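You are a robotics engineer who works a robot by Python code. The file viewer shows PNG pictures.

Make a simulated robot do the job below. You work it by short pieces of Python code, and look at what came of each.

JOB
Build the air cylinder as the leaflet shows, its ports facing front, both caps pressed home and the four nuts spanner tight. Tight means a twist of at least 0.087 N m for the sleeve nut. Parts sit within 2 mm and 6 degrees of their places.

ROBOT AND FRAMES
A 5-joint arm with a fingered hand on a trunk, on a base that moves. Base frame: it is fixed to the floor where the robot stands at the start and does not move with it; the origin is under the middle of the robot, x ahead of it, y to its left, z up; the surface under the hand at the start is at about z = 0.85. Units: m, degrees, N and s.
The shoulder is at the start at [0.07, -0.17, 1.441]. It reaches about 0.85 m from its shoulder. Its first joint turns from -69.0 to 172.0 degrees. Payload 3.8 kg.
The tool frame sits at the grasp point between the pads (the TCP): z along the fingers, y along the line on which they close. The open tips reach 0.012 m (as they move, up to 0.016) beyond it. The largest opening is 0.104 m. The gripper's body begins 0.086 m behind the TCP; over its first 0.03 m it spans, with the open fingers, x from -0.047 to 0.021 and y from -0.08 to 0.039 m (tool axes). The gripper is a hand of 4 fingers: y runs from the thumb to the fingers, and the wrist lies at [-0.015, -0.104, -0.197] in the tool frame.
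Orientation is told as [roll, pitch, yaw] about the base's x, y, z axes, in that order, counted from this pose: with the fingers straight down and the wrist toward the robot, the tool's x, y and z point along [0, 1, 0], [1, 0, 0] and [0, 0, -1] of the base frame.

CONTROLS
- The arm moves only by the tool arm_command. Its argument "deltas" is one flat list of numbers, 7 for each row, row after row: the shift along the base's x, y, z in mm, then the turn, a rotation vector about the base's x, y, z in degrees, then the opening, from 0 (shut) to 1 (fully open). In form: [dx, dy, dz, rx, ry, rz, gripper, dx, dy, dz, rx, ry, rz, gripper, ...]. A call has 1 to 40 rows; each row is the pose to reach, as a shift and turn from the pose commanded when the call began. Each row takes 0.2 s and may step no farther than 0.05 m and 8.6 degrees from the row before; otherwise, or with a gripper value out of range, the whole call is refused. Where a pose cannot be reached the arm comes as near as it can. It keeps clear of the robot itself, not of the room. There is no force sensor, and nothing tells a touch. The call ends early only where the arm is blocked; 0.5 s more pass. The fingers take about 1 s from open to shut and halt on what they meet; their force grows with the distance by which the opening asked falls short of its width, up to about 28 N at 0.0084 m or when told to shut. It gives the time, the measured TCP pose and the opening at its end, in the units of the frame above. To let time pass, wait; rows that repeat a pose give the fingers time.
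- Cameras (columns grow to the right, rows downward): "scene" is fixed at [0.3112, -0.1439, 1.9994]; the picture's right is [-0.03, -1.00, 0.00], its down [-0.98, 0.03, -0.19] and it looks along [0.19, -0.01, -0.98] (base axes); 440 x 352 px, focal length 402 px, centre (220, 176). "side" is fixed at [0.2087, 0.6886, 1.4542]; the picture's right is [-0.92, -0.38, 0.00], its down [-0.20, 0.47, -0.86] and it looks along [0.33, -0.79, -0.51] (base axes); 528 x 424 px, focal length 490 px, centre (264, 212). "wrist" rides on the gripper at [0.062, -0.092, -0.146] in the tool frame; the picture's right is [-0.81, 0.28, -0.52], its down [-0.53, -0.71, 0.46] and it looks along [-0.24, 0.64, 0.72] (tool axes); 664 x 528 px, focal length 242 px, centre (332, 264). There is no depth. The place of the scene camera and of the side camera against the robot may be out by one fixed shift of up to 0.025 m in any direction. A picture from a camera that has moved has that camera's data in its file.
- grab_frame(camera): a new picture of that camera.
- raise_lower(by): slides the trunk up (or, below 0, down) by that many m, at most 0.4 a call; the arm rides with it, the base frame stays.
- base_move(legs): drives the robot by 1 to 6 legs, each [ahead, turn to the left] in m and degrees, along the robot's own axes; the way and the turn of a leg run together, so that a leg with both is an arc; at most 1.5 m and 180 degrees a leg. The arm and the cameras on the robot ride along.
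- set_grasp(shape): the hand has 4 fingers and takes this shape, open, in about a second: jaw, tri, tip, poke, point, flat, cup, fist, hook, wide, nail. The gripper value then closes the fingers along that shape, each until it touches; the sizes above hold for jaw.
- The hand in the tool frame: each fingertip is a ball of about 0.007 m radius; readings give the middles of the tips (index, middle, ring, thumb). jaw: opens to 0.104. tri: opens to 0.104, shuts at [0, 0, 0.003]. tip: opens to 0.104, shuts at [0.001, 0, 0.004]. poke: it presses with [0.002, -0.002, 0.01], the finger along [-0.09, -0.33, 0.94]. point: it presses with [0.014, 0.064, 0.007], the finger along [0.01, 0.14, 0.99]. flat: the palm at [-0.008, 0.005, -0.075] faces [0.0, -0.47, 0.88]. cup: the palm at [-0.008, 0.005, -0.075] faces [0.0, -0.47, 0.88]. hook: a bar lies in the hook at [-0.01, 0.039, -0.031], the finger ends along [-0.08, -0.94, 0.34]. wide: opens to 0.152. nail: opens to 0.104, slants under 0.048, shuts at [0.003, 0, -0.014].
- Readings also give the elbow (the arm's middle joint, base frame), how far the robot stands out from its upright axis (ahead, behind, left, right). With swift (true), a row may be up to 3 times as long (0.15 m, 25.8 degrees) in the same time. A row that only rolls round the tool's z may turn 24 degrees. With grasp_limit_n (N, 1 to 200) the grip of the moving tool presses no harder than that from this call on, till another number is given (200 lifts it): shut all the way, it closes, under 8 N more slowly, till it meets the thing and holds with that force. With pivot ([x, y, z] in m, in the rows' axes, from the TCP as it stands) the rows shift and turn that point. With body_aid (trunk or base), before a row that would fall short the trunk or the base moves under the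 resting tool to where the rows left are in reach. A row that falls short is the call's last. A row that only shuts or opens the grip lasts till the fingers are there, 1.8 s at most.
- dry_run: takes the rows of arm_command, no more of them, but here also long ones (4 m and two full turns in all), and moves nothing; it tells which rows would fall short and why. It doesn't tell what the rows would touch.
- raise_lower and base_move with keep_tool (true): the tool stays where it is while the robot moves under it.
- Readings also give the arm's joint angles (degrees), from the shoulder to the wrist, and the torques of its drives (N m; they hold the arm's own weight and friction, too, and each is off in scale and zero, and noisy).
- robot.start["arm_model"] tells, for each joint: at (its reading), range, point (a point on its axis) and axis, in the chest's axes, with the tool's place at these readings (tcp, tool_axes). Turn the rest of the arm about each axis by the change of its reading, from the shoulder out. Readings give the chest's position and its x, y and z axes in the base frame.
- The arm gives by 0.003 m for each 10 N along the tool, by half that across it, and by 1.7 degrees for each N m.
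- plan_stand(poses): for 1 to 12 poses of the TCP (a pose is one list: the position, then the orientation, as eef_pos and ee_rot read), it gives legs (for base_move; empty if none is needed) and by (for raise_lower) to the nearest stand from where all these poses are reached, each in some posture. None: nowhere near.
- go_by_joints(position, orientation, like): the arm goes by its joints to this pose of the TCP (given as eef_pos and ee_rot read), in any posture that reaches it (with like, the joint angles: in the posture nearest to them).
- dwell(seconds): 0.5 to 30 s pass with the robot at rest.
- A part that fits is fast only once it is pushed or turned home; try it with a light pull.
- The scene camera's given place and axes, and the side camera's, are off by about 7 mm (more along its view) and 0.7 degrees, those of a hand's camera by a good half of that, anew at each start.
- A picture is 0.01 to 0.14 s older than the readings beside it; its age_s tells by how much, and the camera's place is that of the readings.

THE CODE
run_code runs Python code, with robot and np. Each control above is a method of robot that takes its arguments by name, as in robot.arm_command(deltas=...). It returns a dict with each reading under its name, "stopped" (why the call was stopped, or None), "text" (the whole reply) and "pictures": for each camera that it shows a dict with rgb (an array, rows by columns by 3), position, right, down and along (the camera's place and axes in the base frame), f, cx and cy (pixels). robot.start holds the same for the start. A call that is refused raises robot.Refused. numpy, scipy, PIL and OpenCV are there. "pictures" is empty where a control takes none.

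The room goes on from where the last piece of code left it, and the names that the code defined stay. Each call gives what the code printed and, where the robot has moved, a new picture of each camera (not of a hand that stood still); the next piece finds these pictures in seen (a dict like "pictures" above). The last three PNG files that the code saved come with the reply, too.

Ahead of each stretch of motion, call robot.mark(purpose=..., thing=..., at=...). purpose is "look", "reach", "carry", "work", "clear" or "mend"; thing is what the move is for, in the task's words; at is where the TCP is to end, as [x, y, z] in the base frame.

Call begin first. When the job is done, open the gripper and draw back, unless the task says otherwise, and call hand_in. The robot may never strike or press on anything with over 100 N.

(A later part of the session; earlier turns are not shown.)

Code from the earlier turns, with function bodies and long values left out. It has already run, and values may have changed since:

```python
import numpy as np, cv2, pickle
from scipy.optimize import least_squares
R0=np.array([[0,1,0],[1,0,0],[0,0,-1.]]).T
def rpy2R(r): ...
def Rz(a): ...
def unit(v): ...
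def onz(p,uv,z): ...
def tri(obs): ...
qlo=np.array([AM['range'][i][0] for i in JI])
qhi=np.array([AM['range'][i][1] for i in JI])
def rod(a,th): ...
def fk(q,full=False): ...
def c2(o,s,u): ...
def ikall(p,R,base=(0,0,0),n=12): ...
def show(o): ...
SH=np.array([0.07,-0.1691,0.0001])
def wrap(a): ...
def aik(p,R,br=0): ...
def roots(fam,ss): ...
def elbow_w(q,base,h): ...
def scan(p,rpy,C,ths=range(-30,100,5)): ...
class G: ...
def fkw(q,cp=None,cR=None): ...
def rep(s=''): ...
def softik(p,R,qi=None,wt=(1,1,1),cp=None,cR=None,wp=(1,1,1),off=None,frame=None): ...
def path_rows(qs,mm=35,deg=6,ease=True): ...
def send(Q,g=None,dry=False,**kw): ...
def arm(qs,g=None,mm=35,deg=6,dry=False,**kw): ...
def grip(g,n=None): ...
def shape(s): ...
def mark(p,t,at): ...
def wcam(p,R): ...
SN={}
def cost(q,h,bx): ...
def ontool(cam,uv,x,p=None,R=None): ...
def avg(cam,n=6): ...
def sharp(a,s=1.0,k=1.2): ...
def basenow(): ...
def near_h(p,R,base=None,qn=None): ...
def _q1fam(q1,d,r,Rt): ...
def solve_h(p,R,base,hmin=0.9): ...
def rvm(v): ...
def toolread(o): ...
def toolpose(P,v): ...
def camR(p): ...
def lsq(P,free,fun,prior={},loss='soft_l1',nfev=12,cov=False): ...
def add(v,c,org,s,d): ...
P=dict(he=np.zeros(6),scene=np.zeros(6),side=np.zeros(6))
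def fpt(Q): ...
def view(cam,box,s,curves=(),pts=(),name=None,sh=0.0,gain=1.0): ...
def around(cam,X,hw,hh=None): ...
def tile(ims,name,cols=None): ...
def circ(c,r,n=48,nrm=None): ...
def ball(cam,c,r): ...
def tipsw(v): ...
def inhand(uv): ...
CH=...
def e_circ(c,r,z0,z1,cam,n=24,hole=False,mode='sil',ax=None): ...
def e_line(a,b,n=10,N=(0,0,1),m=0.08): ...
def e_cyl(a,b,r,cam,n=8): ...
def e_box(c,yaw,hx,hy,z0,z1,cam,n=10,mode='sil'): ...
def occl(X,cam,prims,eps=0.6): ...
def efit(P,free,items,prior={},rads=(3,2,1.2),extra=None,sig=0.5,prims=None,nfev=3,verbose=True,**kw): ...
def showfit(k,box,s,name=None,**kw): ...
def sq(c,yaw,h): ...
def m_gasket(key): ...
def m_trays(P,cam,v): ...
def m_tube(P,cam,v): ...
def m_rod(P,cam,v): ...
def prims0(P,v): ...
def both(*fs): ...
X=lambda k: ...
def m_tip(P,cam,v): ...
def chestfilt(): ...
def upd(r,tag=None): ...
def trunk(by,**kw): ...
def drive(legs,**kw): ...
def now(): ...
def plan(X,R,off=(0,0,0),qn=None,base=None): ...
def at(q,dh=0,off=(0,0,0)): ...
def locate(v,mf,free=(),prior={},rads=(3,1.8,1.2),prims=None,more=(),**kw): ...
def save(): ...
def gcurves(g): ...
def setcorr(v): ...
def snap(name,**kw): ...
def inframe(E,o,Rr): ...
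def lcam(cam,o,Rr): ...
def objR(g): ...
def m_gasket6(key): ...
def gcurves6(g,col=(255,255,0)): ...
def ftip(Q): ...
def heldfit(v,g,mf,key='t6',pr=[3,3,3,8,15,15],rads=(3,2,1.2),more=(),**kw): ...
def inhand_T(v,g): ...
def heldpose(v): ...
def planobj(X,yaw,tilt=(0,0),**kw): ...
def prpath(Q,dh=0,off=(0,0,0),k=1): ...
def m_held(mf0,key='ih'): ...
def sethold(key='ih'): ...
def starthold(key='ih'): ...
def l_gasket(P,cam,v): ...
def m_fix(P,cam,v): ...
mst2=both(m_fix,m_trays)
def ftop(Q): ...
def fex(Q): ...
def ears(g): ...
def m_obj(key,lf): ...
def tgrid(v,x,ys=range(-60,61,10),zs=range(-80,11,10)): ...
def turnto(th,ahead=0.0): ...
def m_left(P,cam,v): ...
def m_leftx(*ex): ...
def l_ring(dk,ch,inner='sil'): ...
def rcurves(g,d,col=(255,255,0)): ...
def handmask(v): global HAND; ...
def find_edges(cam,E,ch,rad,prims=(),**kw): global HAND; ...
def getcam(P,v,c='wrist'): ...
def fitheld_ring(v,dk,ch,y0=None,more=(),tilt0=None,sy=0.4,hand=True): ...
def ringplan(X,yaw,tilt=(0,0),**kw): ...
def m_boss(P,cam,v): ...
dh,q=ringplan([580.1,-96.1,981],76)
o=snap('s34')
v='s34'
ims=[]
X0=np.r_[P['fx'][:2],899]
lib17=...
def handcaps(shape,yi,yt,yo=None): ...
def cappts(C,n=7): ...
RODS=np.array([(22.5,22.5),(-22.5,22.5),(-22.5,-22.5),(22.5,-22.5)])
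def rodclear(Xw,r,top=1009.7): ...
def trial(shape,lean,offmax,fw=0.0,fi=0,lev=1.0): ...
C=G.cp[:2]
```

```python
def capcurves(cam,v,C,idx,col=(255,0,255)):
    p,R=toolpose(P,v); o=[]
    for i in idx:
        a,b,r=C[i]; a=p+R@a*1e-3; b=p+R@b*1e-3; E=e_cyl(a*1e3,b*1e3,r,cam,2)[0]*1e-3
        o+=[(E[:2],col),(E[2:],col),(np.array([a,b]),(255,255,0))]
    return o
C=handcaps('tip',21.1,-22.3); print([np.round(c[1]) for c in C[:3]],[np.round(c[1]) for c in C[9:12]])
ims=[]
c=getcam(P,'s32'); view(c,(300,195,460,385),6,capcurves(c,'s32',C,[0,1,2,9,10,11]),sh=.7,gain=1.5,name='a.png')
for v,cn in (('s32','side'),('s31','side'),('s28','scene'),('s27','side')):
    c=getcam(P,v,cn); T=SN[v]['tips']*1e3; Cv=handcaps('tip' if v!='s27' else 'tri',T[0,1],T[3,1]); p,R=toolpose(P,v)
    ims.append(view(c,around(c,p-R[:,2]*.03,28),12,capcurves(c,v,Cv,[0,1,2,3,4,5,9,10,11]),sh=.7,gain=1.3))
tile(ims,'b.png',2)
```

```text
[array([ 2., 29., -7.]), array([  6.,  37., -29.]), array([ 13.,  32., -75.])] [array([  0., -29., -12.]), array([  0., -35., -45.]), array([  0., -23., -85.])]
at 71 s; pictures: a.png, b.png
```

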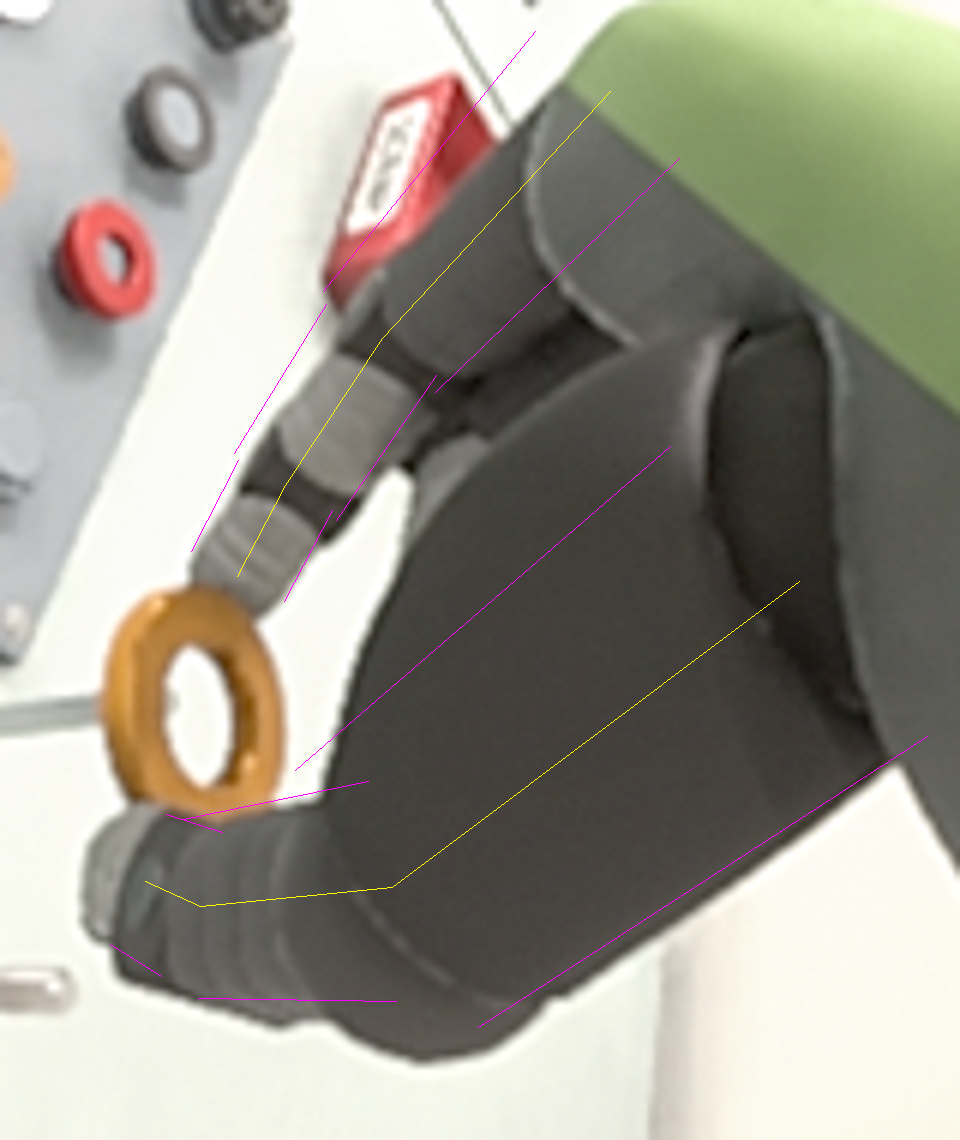

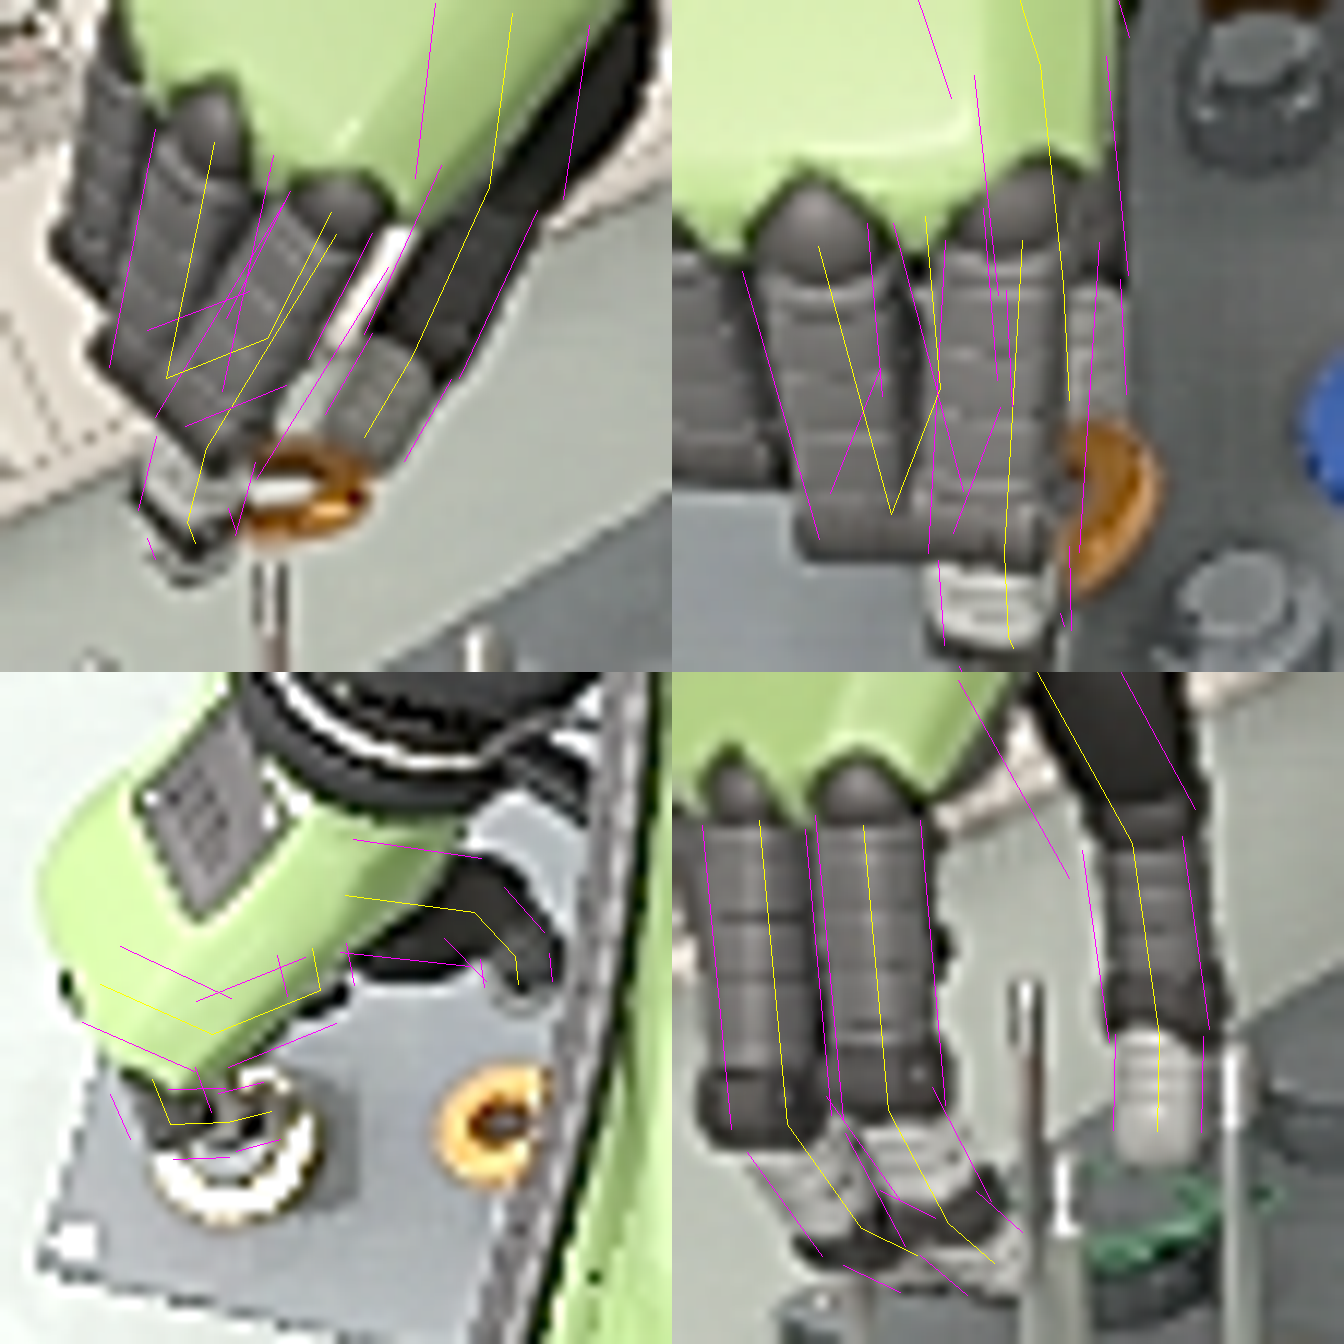

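```python
lib18=r'''
def pinchR(yaw,lean,a,b,pitch=0.0):
    """tool orientation so that the line b->a (tool mm) is level with this yaw and the hand leans about it"""
    yv=unit(np.array(a,float)-b); z=unit(np.array([0,0,1.])-yv*yv[2]); A=np.array([np.cross(yv,z),yv,z]).T
    return Rz(yaw)@rvm(np.array([0,pitch,0.]))@rvm(np.array([lean,0,0.]))@R0@A.T
OBST={}
def armclear(q,base,h,skip=()):
    """least clearance (mm) of arm links and chest to listed upright obstacles and the table"""
    p,R,J=fk(q,True); Rb=Rz(base[2]); o=np.array([base[0],base[1],h]); w=lambda x:(Rb@x+o)*1e3
    E,Wp=w(J[2][0]),w(J[3][0]); Sh=w(SH); tool=lambda x:w(p+R@np.array(x)*1e-3)
    caps=[('upper',Sh,E,62),('fore',E,Wp,48),('wrist',Wp,tool((-15,-62,-141)),42),('cam',tool((62,-96,-150)),tool((62,-100,-155)),22)]; best=(999,)
    for nm,a,b,r in caps:
        X=a+np.linspace(0,1,15)[:,None]*(b-a)
        for k,(x,y,rr,zt) in OBST.items():
            if k in skip: continue
            d=np.hypot(np.maximum(np.hypot(X[:,0]-x,X[:,1]-y)-rr,0),np.maximum(X[:,2]-zt,0)).min()-r
            if d<best[0]: best=(round(d),nm,k)
        dn=X[:,0]*0.970-X[:,1]*0.2436; d=np.hypot(np.maximum(418-dn,0),np.maximum(X[:,2]-862,0)).min()-r
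        if d<best[0]: best=(round(d),nm,'table')
        d=(X[:,1]+610+0.148*X[:,0]).min()-r
        if d<best[0]: best=(round(d),nm,'wall')
    return best
def scan2(p,R,C,ths,skip=()):
    out=[]
    for th in ths:
        for h,q in solve_h(np.array(p),R,(C[0],C[1],th),1.0):
            out.append('%d:h%.2f m%d %s'%(th,h,min((q-qlo).min(),(qhi-q).min()),'/'.join(map(str,armclear(q,(C[0],C[1],th),h,skip)))))
    return '; '.join(out)
'''
exec(lib18); open('lib18.py','w').write(lib18)
OBST.update(rod=(596.5,-522.5,8,1019),tube=(616,-445,24,958),cage=(580,-96,35,1010))
TM,TT=np.array([-9,21.3,4.]),np.array([0,-22.2,3.])
for C in (G.cp[:2],(0.03,0.05),(0.0,0.15)):
    print(C)
    for yaw in (31,-59): print(' fix',yaw,scan2((0.58,-0.096,0.903),pinchR(yaw,65,TM,TT),C,range(-30,60,5)))
    for yaw in (-40,-10): print(' post',yaw,scan2((0.535,0.072,0.874),pinchR(yaw,65,TM,TT),C,range(-10,70,5)))
```

```text
[ 0.111  -0.0003]
 fix 31 20:h1.10 m37 33/wrist/table; 25:h1.17 m31 33/wrist/table; 30:h1.22 m26 33/wrist/table; 35:h1.26 m24 33/wrist/table; 40:h1.30 m23 33/wrist/table; 45:h1.33 m23 33/wrist/table; 50:h1.35 m23 33/wrist/table; 55:h1.38 m25 33/wrist/table
 fix -59 -5:h1.33 m6 33/wrist/table
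 post -40 15:h1.37 m6 14/wrist/table
 post -10 35:h1.30 m31 4/wrist/table; 40:h1.47 m33 4/wrist/table
(0.03, 0.05)
 fix 31 25:h1.07 m36 33/wrist/table; 30:h1.15 m36 33/wrist/table; 35:h1.20 m32 33/wrist/table; 40:h1.24 m31 33/wrist/table; 45:h1.27 m30 33/wrist/table; 50:h1.29 m31 33/wrist/table; 55:h1.31 m25 33/wrist/table
 fix -59 -10:h1.23 m6 33/wrist/table; -10:h1.46 m15 33/wrist/table
 post -40 10:h1.48 m16 14/wrist/table
 post -10 30:h1.22 m26 4/wrist/table; 35:h1.35 m40 4/wrist/table; 40:h1.45 m44 4/wrist/table
(0.0, 0.15)
 fix 31 30:h1.08 m28 33/wrist/table; 35:h1.13 m24 33/wrist/table; 40:h1.16 m19 33/wrist/table; 45:h1.18 m13 33/wrist/table; 50:h1.18 m4 33/wrist/table
 fix -59 -5:h1.24 m33 33/wrist/table; -5:h1.47 m28 33/wrist/table; 0:h1.12 m20 33/wrist/table; 5:h1.08 m13 33/wrist/table; 10:h1.04 m8 33/wrist/table
 post -40 15:h1.06 m1 14/wrist/table
 post -10 20:h1.14 m24 4/wrist/table; 25:h1.24 m38 4/wrist/table; 30:h1.32 m39 4/wrist/table; 35:h1.39 m43 4/wrist/table; 40:h1.45 m43 4/wrist/table; 45:h1.48 m17 4/wrist/table
at 71 s; pictures: none, as the robot has not moved
```

```python
P['r_orgF']=np.array([627,-27,860,-20,5.]); mo=m_obj('r_orgF',l_ring('d_org','orange'))
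sd=efit(P,['r_orgF'],[('s34',c,mo) for c in ('wrist','side','scene')],rads=(4,3,2,1.2),prims=prims0); print(P['r_orgF'],sd)
EN=np.array([np.cos(np.radians(-14.1)),np.sin(np.radians(-14.1)),0]); ET=np.array([-EN[1],EN[0],0]); FC=np.array([580.2,-95.9,0])
d=P['r_orgF'][:3]-FC; print('en,et',d@EN,d@ET)
P['postA']=np.array([535,72,872.,11.7,16,868])
def m_post(k):
    def f(P,cam,v):
        x,y,z,r,r2,z2=P[k]; return [(e_circ((x,y),r,z,z,cam,20,mode='near'),'lum'),(e_circ((x,y),r2,z2,z2,cam,24,mode='near'),'lum')]
    return f
P['postA'][:2]=1e3*onz(getcam(P,'s0','scene'),c2((40,85),7,(727,634)),0.872)[:2]; print(P['postA'])
vs=[('s5','wrist'),('s6','wrist'),('s15','wrist'),('s20','wrist'),('s27','wrist'),('s32','wrist'),('s33','wrist'),('s28','wrist'),('s0','side')]
sd=efit(P,['postA'],[(v,c,m_post('postA')) for v,c in vs],rads=(2,1.5,1.2),prims=prims0); print(P['postA'],sd)
ims=[]
for cn in ('wrist','side','scene'):
    c=getcam(P,'s34',cn); ims.append(view(c,around(c,P['r_orgF'][:3]*1e-3,20),10,rcurves(P['r_orgF'],P['d_org']),sh=.7))
for v,cn,hw in (('s6','wrist',20),('s28','wrist',40),('s0','side',20)):
    c=getcam(P,v,cn); x,y,z,r,r2,z2=P['postA']*1e-3; ims.append(view(c,around(c,[x,y,z],hw),200/hw,[circ([x,y,z],r),circ([x,y,z2],r2),circ([x,y,.858],r2)],sh=.7))
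tile(ims,'a.png',3)
```

```text
n 139 med|r| 0.31
[637.9288 -32.0974 858.8452 -15.3461   5.8014] {'r_orgF': array([0.2095, 0.1651, 0.2425, 1.0675, 0.9183])}
en,et 40.44626845919516 75.94394819351106
[530.2124  74.1341 872.      11.7     16.     868.    ]
n 162 med|r| 0.20
[530.5534  75.3925 870.8755  10.172   15.1371 867.3488] {'postA': array([0.0772, 0.0892, 0.2513, 0.1353, 0.1158, 0.2308])}
at 71 s; pictures: a.png
```

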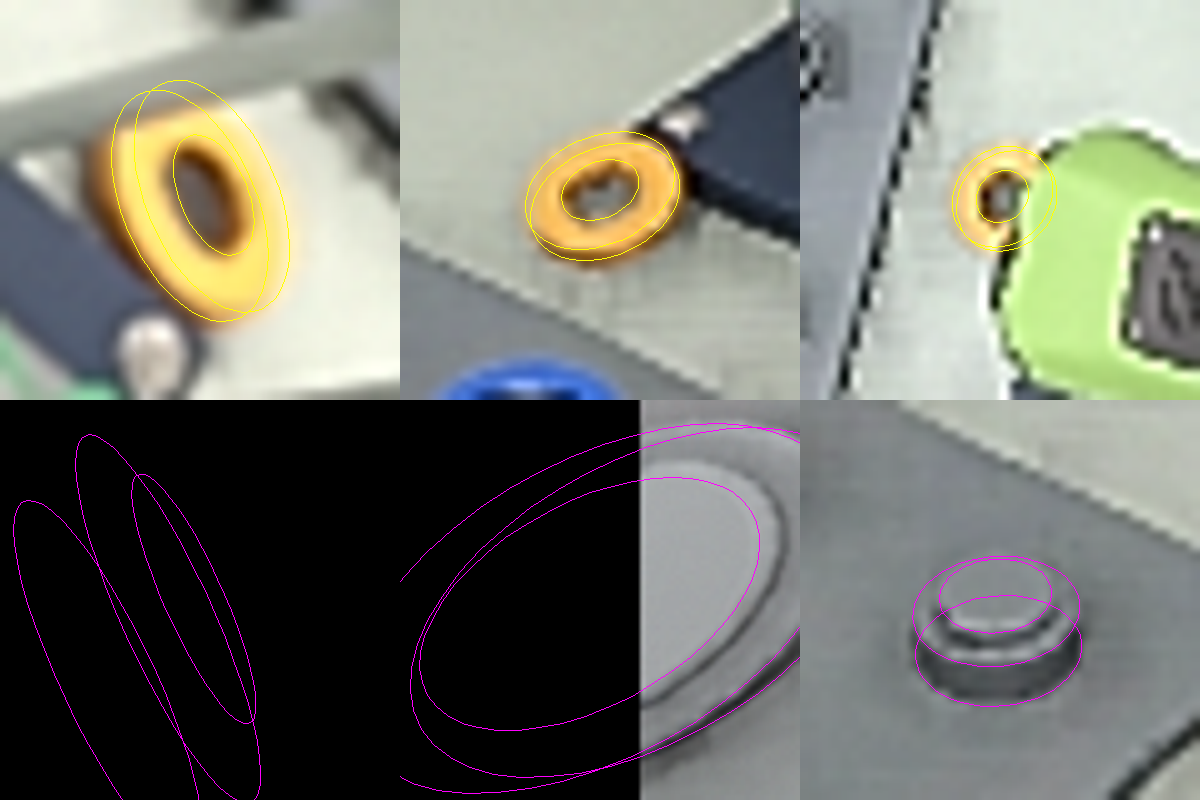

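```python
C=G.cp[:2]
print(scan2((0.637,-0.033,0.863),rpy2R([-16,0,-14]),C,range(27,46,2),skip=['cage']))
print(scan2((0.5305,0.0754,0.874),pinchR(-10,65,TM,TT),C,range(31,42,2)))
for yaw in (10,20,30,40): print(yaw,scan2((0.5305,0.0754,0.877),rpy2R([0,0,yaw]),C,range(33,42,2)))
```

```text
33:h1.22 m15 4/wrist/table; 35:h1.30 m30 4/wrist/table; 37:h1.36 m34 4/wrist/table; 39:h1.43 m34 4/wrist/table
10 
20 
30 33:h1.22 m1 58/upper/table; 35:h1.32 m14 83/wrist/cage; 37:h1.35 m18 83/wrist/cage; 39:h1.36 m20 83/wrist/cage; 41:h1.37 m20 83/wrist/cage
40
at 71 s; pictures: none, as the robot has not moved
```

```python
for ln in (-16,-8,0,10):
    for yaw in (-14,-4): print(ln,yaw,scan2((0.637,-0.033,0.863),rpy2R([ln,0,yaw]),C,range(5,70,3),skip=['cage']))
```

```text
-16 -14 47:h1.25 m1 63/upper/table; 50:h1.29 m9 99/wrist/table; 53:h1.32 m15 99/wrist/table; 56:h1.35 m20 99/wrist/table; 59:h1.38 m24 99/wrist/table; 62:h1.40 m29 99/wrist/table; 65:h1.42 m32 99/wrist/table; 68:h1.44 m32 99/wrist/table
-16 -4 44:h1.23 m5 45/upper/table; 47:h1.27 m12 94/upper/table; 50:h1.30 m18 99/wrist/table; 53:h1.33 m23 99/wrist/table; 56:h1.35 m27 99/wrist/table; 59:h1.37 m30 99/wrist/table; 62:h1.39 m30 99/wrist/table; 65:h1.40 m27 99/wrist/table; 68:h1.41 m25 99/wrist/table
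-8 -14 41:h1.23 m4 29/upper/table; 44:h1.27 m12 81/upper/table; 47:h1.31 m18 101/wrist/table; 50:h1.33 m24 101/wrist/table; 53:h1.36 m28 101/wrist/table; 56:h1.38 m32 101/wrist/table; 59:h1.40 m34 101/wrist/table; 62:h1.41 m31 101/wrist/table; 65:h1.43 m28 101/wrist/table; 68:h1.44 m26 101/wrist/table
-8 -4 35:h1.19 m2 -28/upper/table; 38:h1.24 m12 30/upper/table; 41:h1.28 m19 78/upper/table; 44:h1.31 m22 101/wrist/table; 47:h1.33 m25 101/wrist/table; 50:h1.35 m27 101/wrist/table; 53:h1.36 m29 101/wrist/table; 56:h1.38 m31 101/wrist/table; 59:h1.39 m29 101/wrist/table; 62:h1.40 m25 101/wrist/table; 65:h1.40 m21 101/wrist/table; 68:h1.41 m17 101/wrist/table
0 -14 35:h1.22 m9 5/upper/table; 38:h1.27 m18 56/upper/table; 41:h1.30 m21 99/upper/table; 44:h1.32 m24 100/wrist/table; 47:h1.34 m27 100/wrist/table; 50:h1.36 m29 100/wrist/table; 53:h1.37 m31 100/wrist/table; 56:h1.38 m31 100/wrist/table; 59:h1.39 m27 100/wrist/table; 62:h1.40 m24 100/wrist/table; 65:h1.41 m20 100/wrist/table; 68:h1.41 m16 100/wrist/table
0 -4 29:h1.22 m15 -7/upper/table; 32:h1.27 m20 44/upper/table; 35:h1.30 m23 83/upper/table; 38:h1.33 m26 100/wrist/table; 41:h1.35 m28 100/wrist/table; 44:h1.36 m30 100/wrist/table; 47:h1.37 m31 100/wrist/table; 50:h1.38 m32 100/wrist/table; 53:h1.38 m32 100/wrist/table; 56:h1.38 m27 100/wrist/table; 59:h1.38 m21 100/wrist/table; 62:h1.37 m14 100/wrist/table
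10 -14 26:h1.22 m15 -4/upper/table; 29:h1.27 m19 42/upper/table; 32:h1.30 m23 76/upper/table; 35:h1.32 m25 95/wrist/table; 38:h1.33 m27 95/wrist/table; 41:h1.35 m28 95/wrist/table; 44:h1.35 m28 95/wrist/table; 47:h1.36 m28 95/wrist/table; 50:h1.36 m28 95/wrist/table; 53:h1.35 m25 95/wrist/table; 56:h1.34 m17 95/wrist/table
10 -4 17:h1.27 m26 61/upper/table; 20:h1.35 m31 95/wrist/table; 23:h1.39 m34 95/wrist/table; 26:h1.41 m37 95/wrist/table; 29:h1.42 m40 95/wrist/table; 32:h1.43 m43 95/wrist/table; 35:h1.43 m46 95/wrist/table; 38:h1.42 m45 95/wrist/table; 41:h1.42 m43 95/wrist/table; 44:h1.41 m40 95/wrist/table; 47:h1.28 m2 95/wrist/table; 47:h1.40 m36 95/wrist/table; 50:h1.29 m6 95/wrist/table; 50:h1.38 m29 95/wrist/table
at 71 s; pictures: none, as the robot has not moved
```

```python
mark('mend','orange bumper',(0.637,-0.033,0.863))
trunk(0.048); turnto(47); snap('s35')['built']=1
dh,q=plan([0.637,-0.034,0.8598],rpy2R([-8,0,-15]),[0,-0.0005,0.0035],qn=[-30,60,110,-60,120]); print(dh,q); prpath(path_rows([q]),k=2)
assert -0.11<dh<-0.06
print(arm(q,0.44,dry=True)[:100])
```

```text
-0.09147025162560607 [-17.0961  39.7295 120.9213 -96.7981  73.8493]
[ 590.   67. 1032.] [-22.   0.  94.]
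[ 620.   58. 1035.] [-24.  -2.  83.]
[ 647.   44. 1036.] [-25.  -5.  72.]
[ 668.   28. 1036.] [-25.  -7.  61.]
[ 683.   11. 1032.] [-23. -10.  49.]
[ 692.   -7. 1025.] [-21. -11.  37.]
[ 693.  -22. 1014.] [-18. -11.  26.]
[ 687.  -33. 1000.] [-14. -10.  14.]
[674. -39. 984.] [-11.  -7.   2.]
[654. -38. 966.] [-9. -3. -8.]
[638. -34. 955.] [ -8.   0. -15.]
every row is in reach
fingertips at the last pose, as now bent (base frame): [[0.665, -0.043, 0.95],
at 74 s; pictures: scene, wrist, side
```

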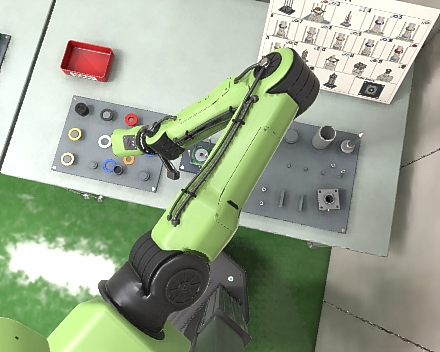

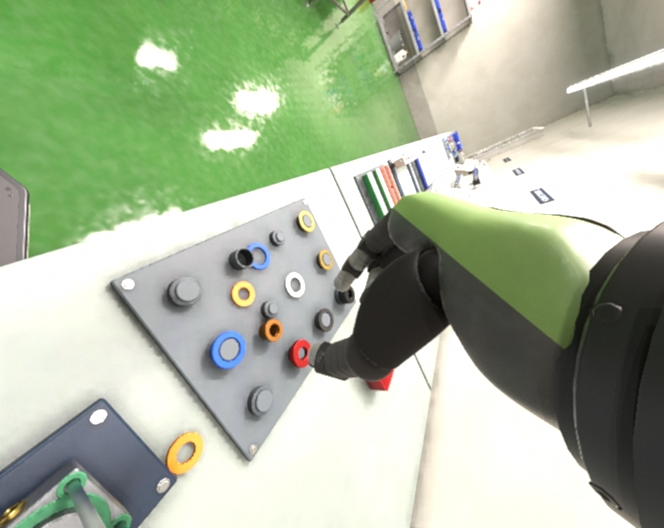

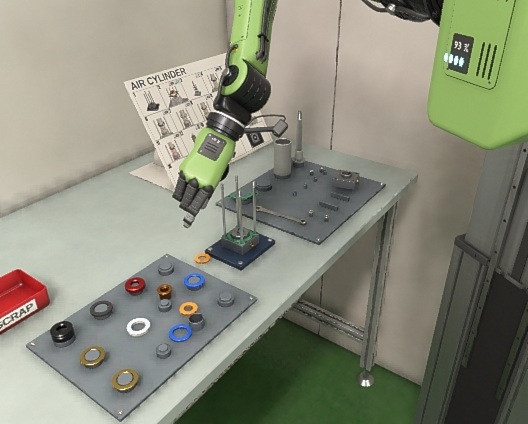

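```python
lib19=r'''
def tierods(): return [(*e,2.75,1009.7) for e in sq(P['fx'],P['fx'][2],22.5)]
def handclear(p,R,shape=None,tips=None,obst=None,C=None):
    T=(G.tips if tips is None else tips)*1e3; shape=shape or G.r['shape']
    C=C or handcaps(shape if shape in('jaw','tri') else 'tip',T[0,1],T[3,1]); X,r=cappts(C); X=p*1e3+X@R.T; best=(999,)
    for i,(x,y,rr,zt) in enumerate(obst or tierods()+[v for k,v in OBST.items() if k!='cage']):
        d=np.hypot(np.maximum(np.hypot(X[:,0]-x,X[:,1]-y)-rr,0),np.maximum(X[:,2]-zt,0))-r
        if d.min()<best[0]: best=(round(float(d.min()),1),i,int(d.argmin())//7)
    return best,round(float((X[:,2]-r).min()),1)
def pathclear(Q,dh=0,**kw):
    T=G.tips*1e3; s=G.r['shape']; C=kw.pop('C',None) or handcaps(s if s in('jaw','tri') else 'tip',T[0,1],T[3,1])
    o=[handclear(at(q,dh),G.dR@fkw(q)[1],C=C,**kw) for q in Q]; a=[armclear(q,basenow(),G.hc+dh) for q in Q]
    print('hand',min(x[0] for x in o),'low',min(x[1] for x in o),'arm',min(a)); return min(x[0] for x in o)[0],min(a)[0]
'''
exec(lib19); open('lib19.py','w').write(lib19)
c1,c2_=pathclear(path_rows([q])); pathclear([q],dh); assert c1>5 and c2_>5
arm(q,0.44); rep(); o=snap('s36'); o['built']=1
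locate('s35',both(mst2,m_leftx())); locate('s36',both(mst2,m_leftx())); setcorr('s36')
mo=m_obj('r_orgF',l_ring('d_org',None))
P['r_orgF']=np.array([637,-33,858.6,-16,5.]); sd=efit(P,['r_orgF'],[(v,'wrist',mo) for v in ('s34','s35','s36')]+[('s35','side',mo)],rads=(2,1.5,1.2),prims=prims0); print(P['r_orgF'],sd)
ims=[]
for v in ('s34','s35','s36'):
    c=getcam(P,v); ims.append(view(c,around(c,P['r_orgF'][:3]*1e-3,28),8,rcurves(P['r_orgF'],P['d_org']),sh=.7))
tile(ims,'a.png')
```

```text
hand (24.8, 0, 7) low 944.0 arm (57, 'wrist', 'cage')
hand (15.9, 0, 14) low 852.5 arm (6, 'wrist', 'cage')
 t78.9 p [ 0.6368 -0.0343  0.9549] rpy [ -8.3   0.2 -15.1] w0.0456 h1.3978 base [ 0.1116  0.0035 47.4   ] | meas-model mm [-0.8 -0.4  0.2] deg [-0.2  0.3 -0.1]
n 497 med|r| 0.23
s35 [ 0.46 -0.75 -0.01  0.02 -0.11 -0.04] +- [0.18 0.13 0.17 0.04 0.06 0.03]
n 308 med|r| 0.24
s36 [ 0.4  -0.36 -0.4   0.08 -0.06 -0.07] +- [0.04 0.06 0.08 0.02 0.04 0.02]
corr mm [-0.62 -1.07 -0.73] deg [-0.13  0.18 -0.25]
n 181 med|r| 0.42
[638.0467 -31.8085 856.6119 -16.2952   6.3893] {'r_orgF': array([0.1214, 0.0772, 0.1946, 0.8609, 0.7571])}
at 79 s; pictures: scene, wrist, side, a.png
```

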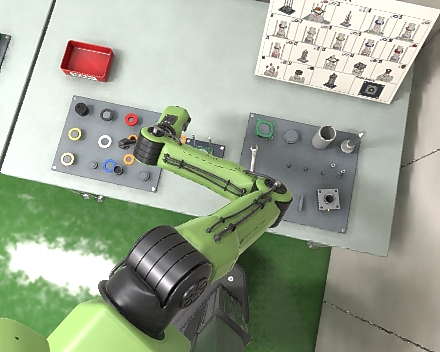

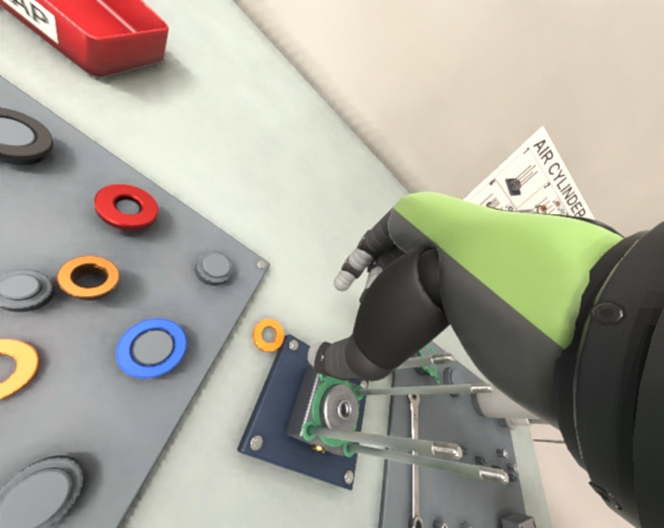

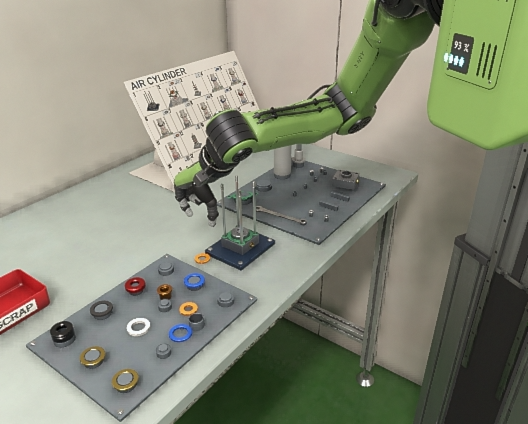

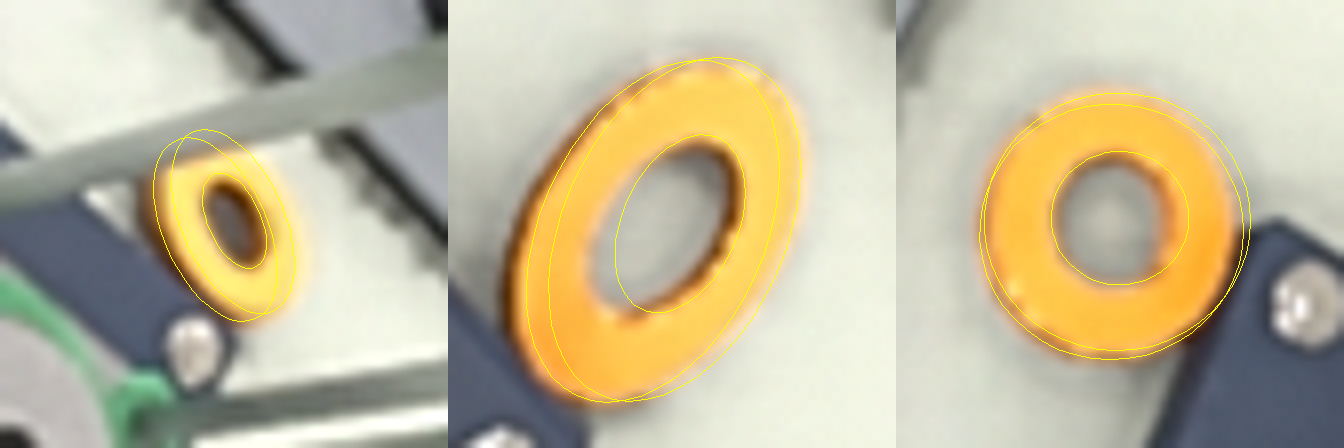

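```python
CH['noblue']=(0.25,0,-1)
for ch in ('noblue','orange','n_orange'):
    mo=m_obj('r_orgF',l_ring('dd',ch)); P['dd']=np.array([16,8.3,3.6]); P['r_orgF']=np.array([637.5,-32,858,-16,5.])
    sd=efit(P,['r_orgF','dd'],[(v,'wrist',mo) for v in ('s34','s35','s36')]+[('s35','side',mo),('s35','scene',mo)],rads=(2,1.5,1.2),prims=prims0); print(ch,P['r_orgF'].round(1),P['dd'].round(1))
    if ch=='noblue':
        ims=[]
        for v in ('s34','s35','s36'):
            c=getcam(P,v); ims.append(view(c,around(c,P['r_orgF'][:3]*1e-3,28),8,rcurves(P['r_orgF'],P['dd']),sh=.7))
        tile(ims,'a.png'); keep=P['r_orgF'].copy()
```

```text
n 210 med|r| 0.34
noblue [638.3 -32.6 853.9  -3.1  -1.2] [16.2  7.3  2.5]
n 190 med|r| 0.17
orange [638.6 -32.1 855.2  -1.6  -1.2] [15.9  8.   0.2]
n 195 med|r| 0.32
n_orange [638.3 -32.6 854.1  -2.3   0.7] [16.1  7.6  1.8]
at 79 s; pictures: a.png
```

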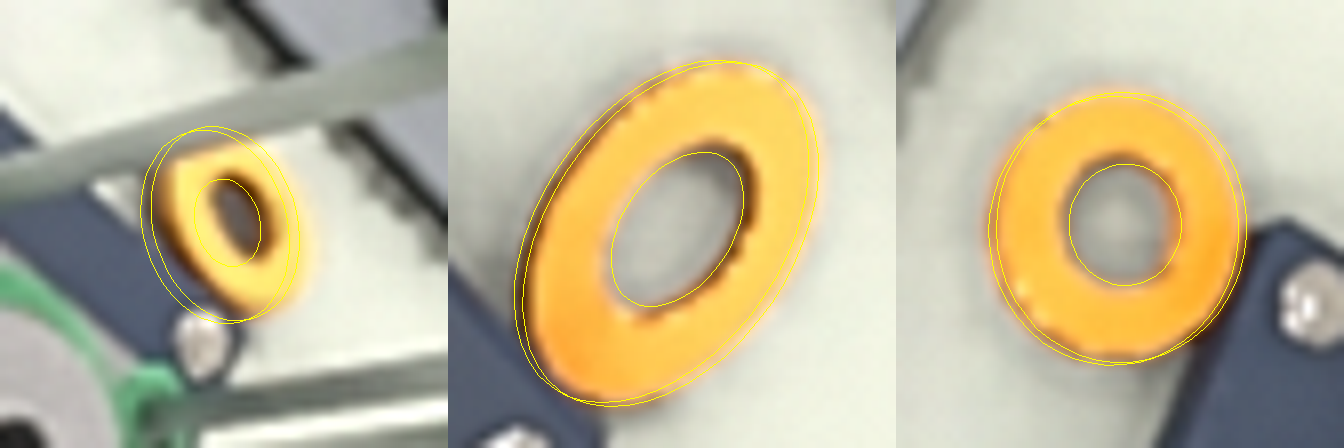

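```python
P['r_orgF']=np.array([638.5,-32.3,853.7])
for yaw in (-20,-26,-32):
    try:
        dh,q=plan([0.6385,-0.0323,0.856],rpy2R([0,0,yaw]),[0,0,0]); print(yaw,dh,q,handclear(at(q,dh),rpy2R([0,0,yaw])),armclear(q,basenow(),G.hc+dh))
    except Exception as e: print(yaw,e)
dh,q=plan([0.6385,-0.0323,0.856],rpy2R([0,0,-22]),[0,0,0])
shape('nail'); print(G.tips)
Q=path_rows([q]); Q=np.array(list(Q)+[q]*max(0,4-len(Q))); send(Q,list(np.linspace(0.8,0.41,len(Q)))); rep(); print(G.tips); o=snap('s37'); o['built']=1
locate('s37',both(mst2,m_leftx())); setcorr('s37')
c=getcam(P,'s37'); T=tipsw('s37'); i1=view(c,(300,235,410,390),5,[ball(c,t,.0067) for t in T[[0,3]]],gain=1.4,sh=.7)
c=getcam(P,'s37','side'); i2=view(c,around(c,G.p+[0,0,.02],32),12,[ball(c,t,.0067) for t in T],gain=1.3,sh=.7); tile([i1,i2],'a.png')
```

```text
-20 -0.07596988674246496 [-20.8263  39.9765 118.6851 -88.1333  84.8059] ((4.0, 1, 16), 845.2) (-6, 'wrist', 'cage')
-26 -0.08853375151499154 [-18.4205  39.4221 119.9069 -94.8092  87.9807] ((7.1, 0, 14), 845.2) (1, 'wrist', 'cage')
-32 -0.10047023681286116 [ -15.8049   38.7808  120.7044 -101.2468   91.0035] ((7.0, 0, 13), 845.2) (7, 'wrist', 'cage')
[[-0.0006  0.057   0.0034]
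 [-0.009  -0.0026 -0.0466]
 [-0.025  -0.0072 -0.0556]
 [-0.0003 -0.0587  0.0018]]
 t81.2 p [ 0.6398 -0.0329  0.9361] rpy [  0.4   0.1 -22.1] w0.0464 h1.3978 base [ 0.1116  0.0035 47.4   ] | meas-model mm [ 0.7 -1.6 -0.9] deg [ 0.3  0.1 -0.3]
[[ 0.001   0.0296 -0.0131]
 [-0.009  -0.0026 -0.0466]
 [-0.025  -0.0072 -0.0556]
 [ 0.0011 -0.0295 -0.0142]]
n 255 med|r| 0.25
s37 [ 0.08 -0.76 -0.08 -0.18 -0.04  0.22] +- [0.04 0.07 0.09 0.04 0.04 0.02]
corr mm [-0.23 -1.64 -1.23] deg [ 0.02  0.06 -0.13]
at 81 s; pictures: scene, wrist, side, a.png
```

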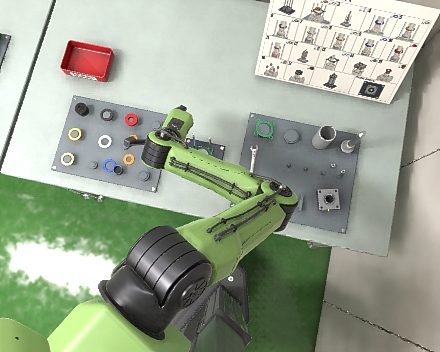

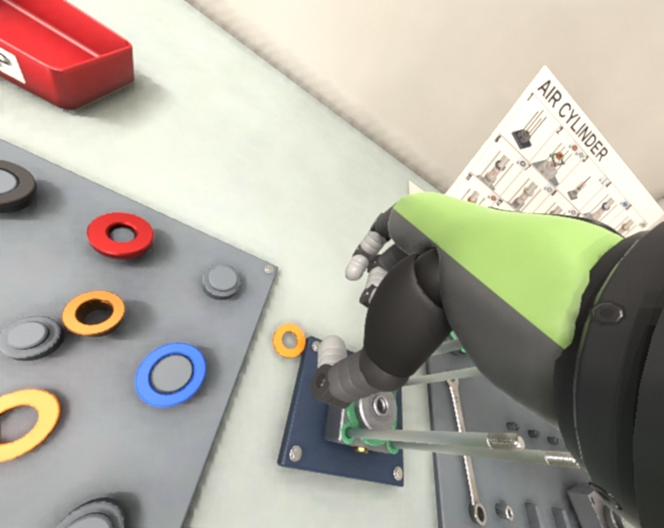

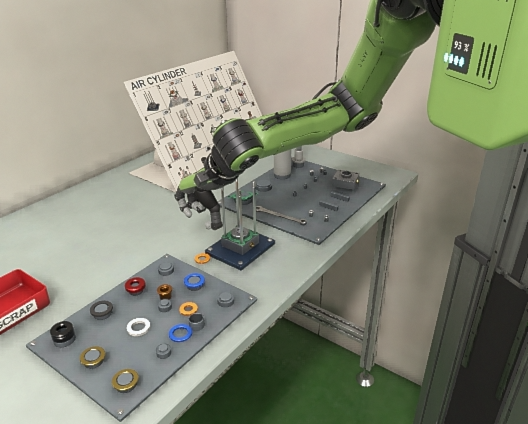

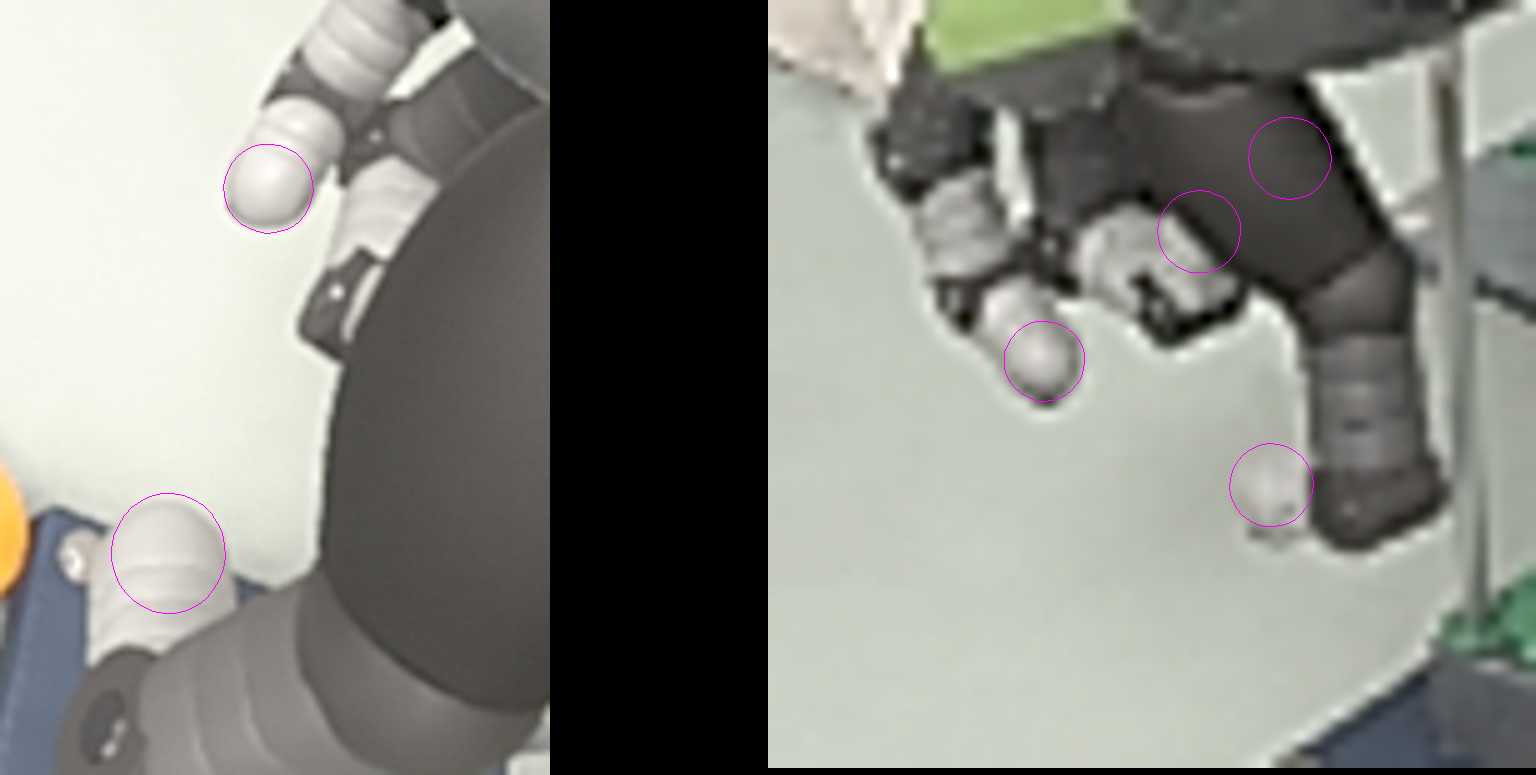

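```python
for yaw,ln in ((-22,0),(-28,0),(-28,-2),(-33,-2)):
    R_=rpy2R([ln,0,yaw]); dh,q=plan([0.6385,-0.0323,0.8585],R_,[0.001,0,-0.0136]); print(yaw,ln,round(dh,4),q.round(0),handclear(at(q,dh),R_),armclear(q,basenow(),G.hc+dh,skip=['cage']))
print(G.tq)
```

```text
-22 0 -0.0912 [-20.  40. 119. -91.  86.] ((4.5, 0, 14), 834.1) (83, 'wrist', 'table')
-28 0 -0.1039 [-17.  39. 120. -97.  89.] ((7.2, 0, 14), 834.1) (83, 'wrist', 'table')
-28 -2 -0.1098 [ -16.   39.  121. -100.   87.] ((9.7, 0, 13), 834.1) (84, 'wrist', 'table')
-33 -2 -0.1196 [ -14.   38.  121. -106.   89.] ((8.4, 0, 13), 834.1) (84, 'wrist', 'table')
[4.09 7.64 5.6  0.04 0.05]
at 81 s; pictures: none, as the robot has not moved
```

```python
R_=rpy2R([-1.5,0,-28]); dh,q=plan([0.6385,-0.0321,0.8585],R_,[0.001,0,-0.0136]); print(dh)
arm(q); trunk(dh+0.02); rep(); o=snap('s38'); o['built']=1
locate('s38',both(mst2,m_leftx())); setcorr('s38'); print(tipsw('s38')[[0,3]]*1e3,G.tq)
mo=m_obj('r_orgF',l_ring('dd','orange')); P['dd']=np.array([15.9,8,0.2]); P['r_orgF']=np.array([638.6,-32.1,855.3])
efit(P,['r_orgF'],[(v,'wrist',mo) for v in ('s35','s36','s37','s38')],rads=(2,1.2),prims=prims0); print(P['r_orgF'])
c=getcam(P,'s38'); T=tipsw('s38'); i1=view(c,(280,245,410,400),5,[ball(c,t,.0067) for t in T[[0,3]]]+rcurves(P['r_orgF'],P['dd']),gain=1.2,sh=.7)
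c=getcam(P,'s38','side'); i2=view(c,around(c,G.p+[0,0,.04],48),8,[ball(c,t,.0067) for t in T],gain=1.3,sh=.7); tile([i1,i2],'a.png')
```

```text
-0.10847631469312313
 t83.8 p [ 0.6381 -0.0324  0.8668] rpy [ -1.4  -0.2 -27.9] w0.0430 h1.3093 base [ 0.1116  0.0035 47.4   ] | meas-model mm [ 0.2 -0.8  0.6] deg [ 0.  -0.2 -0. ]
n 158 med|r| 0.33
s38 [ 0.53 -0.66  0.53 -0.12 -0.05 -0.03] +- [0.04 0.04 0.07 0.04 0.05 0.02]
corr mm [ 0.31 -1.35  1.03] deg [-0.14 -0.21 -0.04]
[[663.8278 -45.3166 880.7266]
 [612.673  -18.3928 881.9202]] [4.01 7.34 5.49 0.12 0.04]
n 198 med|r| 0.18
[638.6061 -32.0318 855.0929]
at 84 s; pictures: scene, wrist, side, a.png
```

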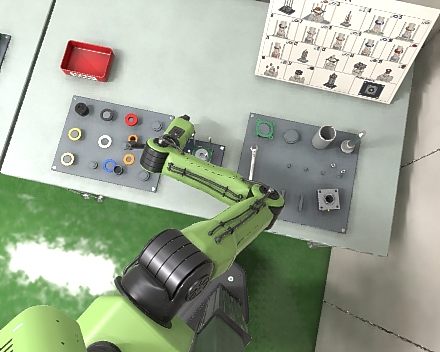

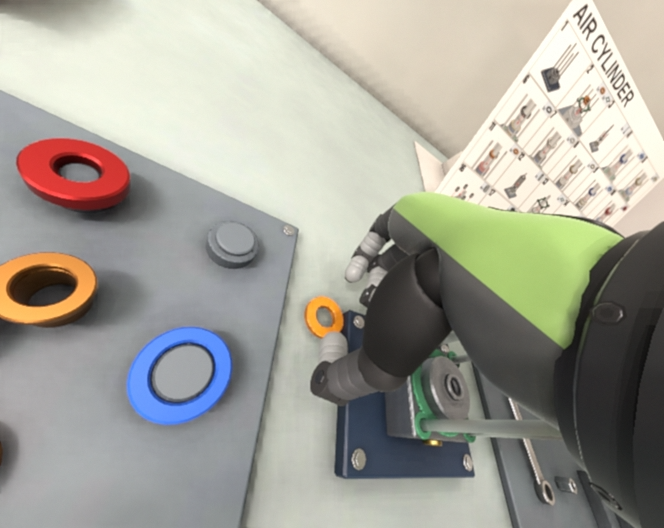

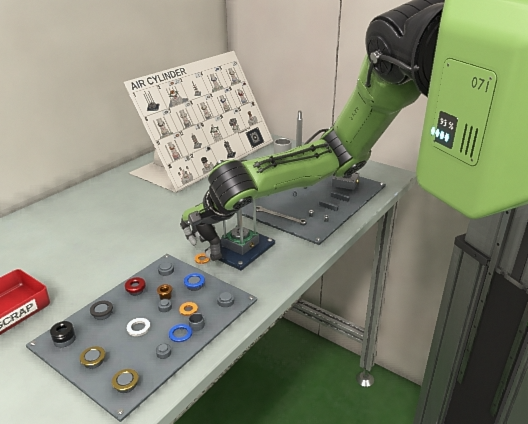

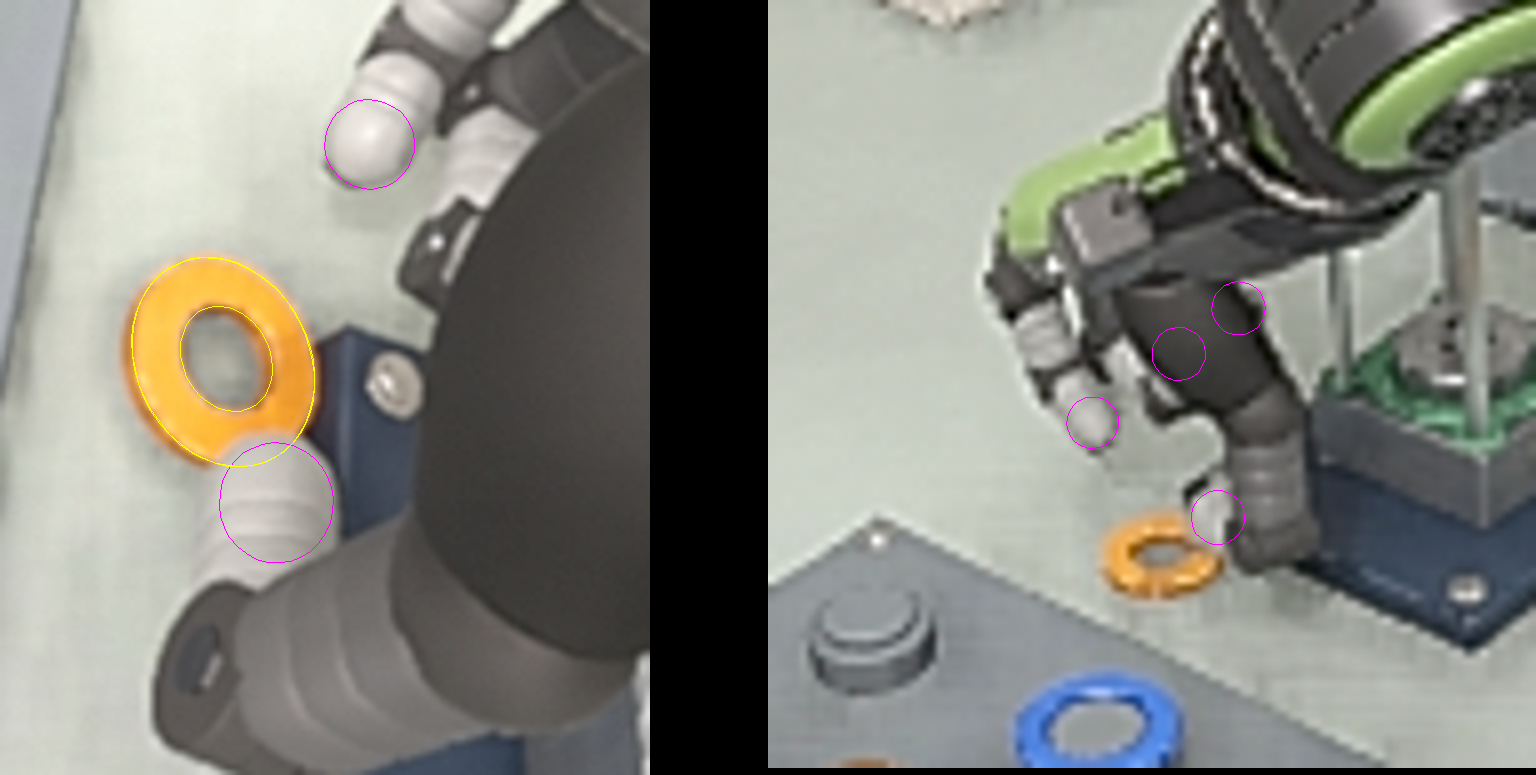

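```python
trunk(-0.0228); rep(); print(G.tips,G.tq); snap('s39')['built']=1
grip(0.0,5); rep(); print(G.tips,G.tq); snap('s40')['built']=1
ims=[]
for v in ('s39','s40'):
    locate(v,mst2); print(tipsw(v)[[0,3]].ravel()*1e3)
    c=getcam(P,v); T=tipsw(v); ims.append(view(c,(290,245,400,380),6,[ball(c,t,.0067) for t in T[[0,3]]],gain=1.2,sh=.7))
tile(ims,'a.png')
```

```text
t84.8 p [ 0.6369 -0.0317  0.8425] rpy [ -1.4  -0.2 -27.9] w0.0433 h1.2865 base [ 0.1116  0.0035 47.4   ] | meas-model mm [-0.9 -0.1 -0.9] deg [ 0.  -0.2 -0. ]
[[ 0.0007  0.0285 -0.0134]
 [-0.009  -0.0026 -0.0466]
 [-0.025  -0.0072 -0.0556]
 [ 0.0005 -0.0293 -0.0149]] [3.37 7.36 5.27 0.07 0.05]
 t85.6 p [ 0.6369 -0.0322  0.8422] rpy [ -1.4  -0.1 -27.9] w0.0279 h1.2865 base [ 0.1116  0.0035 47.4   ] | meas-model mm [-0.8 -0.6 -1.2] deg [ 0.1 -0.1 -0. ]
[[ 0.0029  0.0186 -0.0134]
 [-0.009  -0.0026 -0.0466]
 [-0.025  -0.0072 -0.0556]
 [ 0.0029 -0.0237 -0.0153]] [ 4.17  7.04  5.57  0.06 -0.04]
n 54 med|r| 0.16
s39 [ 0.93 -1.07  0.69 -0.03  0.02  0.03] +- [0.06 0.14 0.15 0.06 0.06 0.06]
[663.2531 -45.3804 857.1599 612.101  -18.459  858.5145]
n 53 med|r| 0.17
s40 [ 1.03 -1.06  0.79 -0.04 -0.02  0.05] +- [0.06 0.13 0.15 0.06 0.06 0.06]
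[655.6152 -39.22   856.8349 618.2505 -19.3824 858.6365]
at 86 s; pictures: scene, wrist, side, a.png
```

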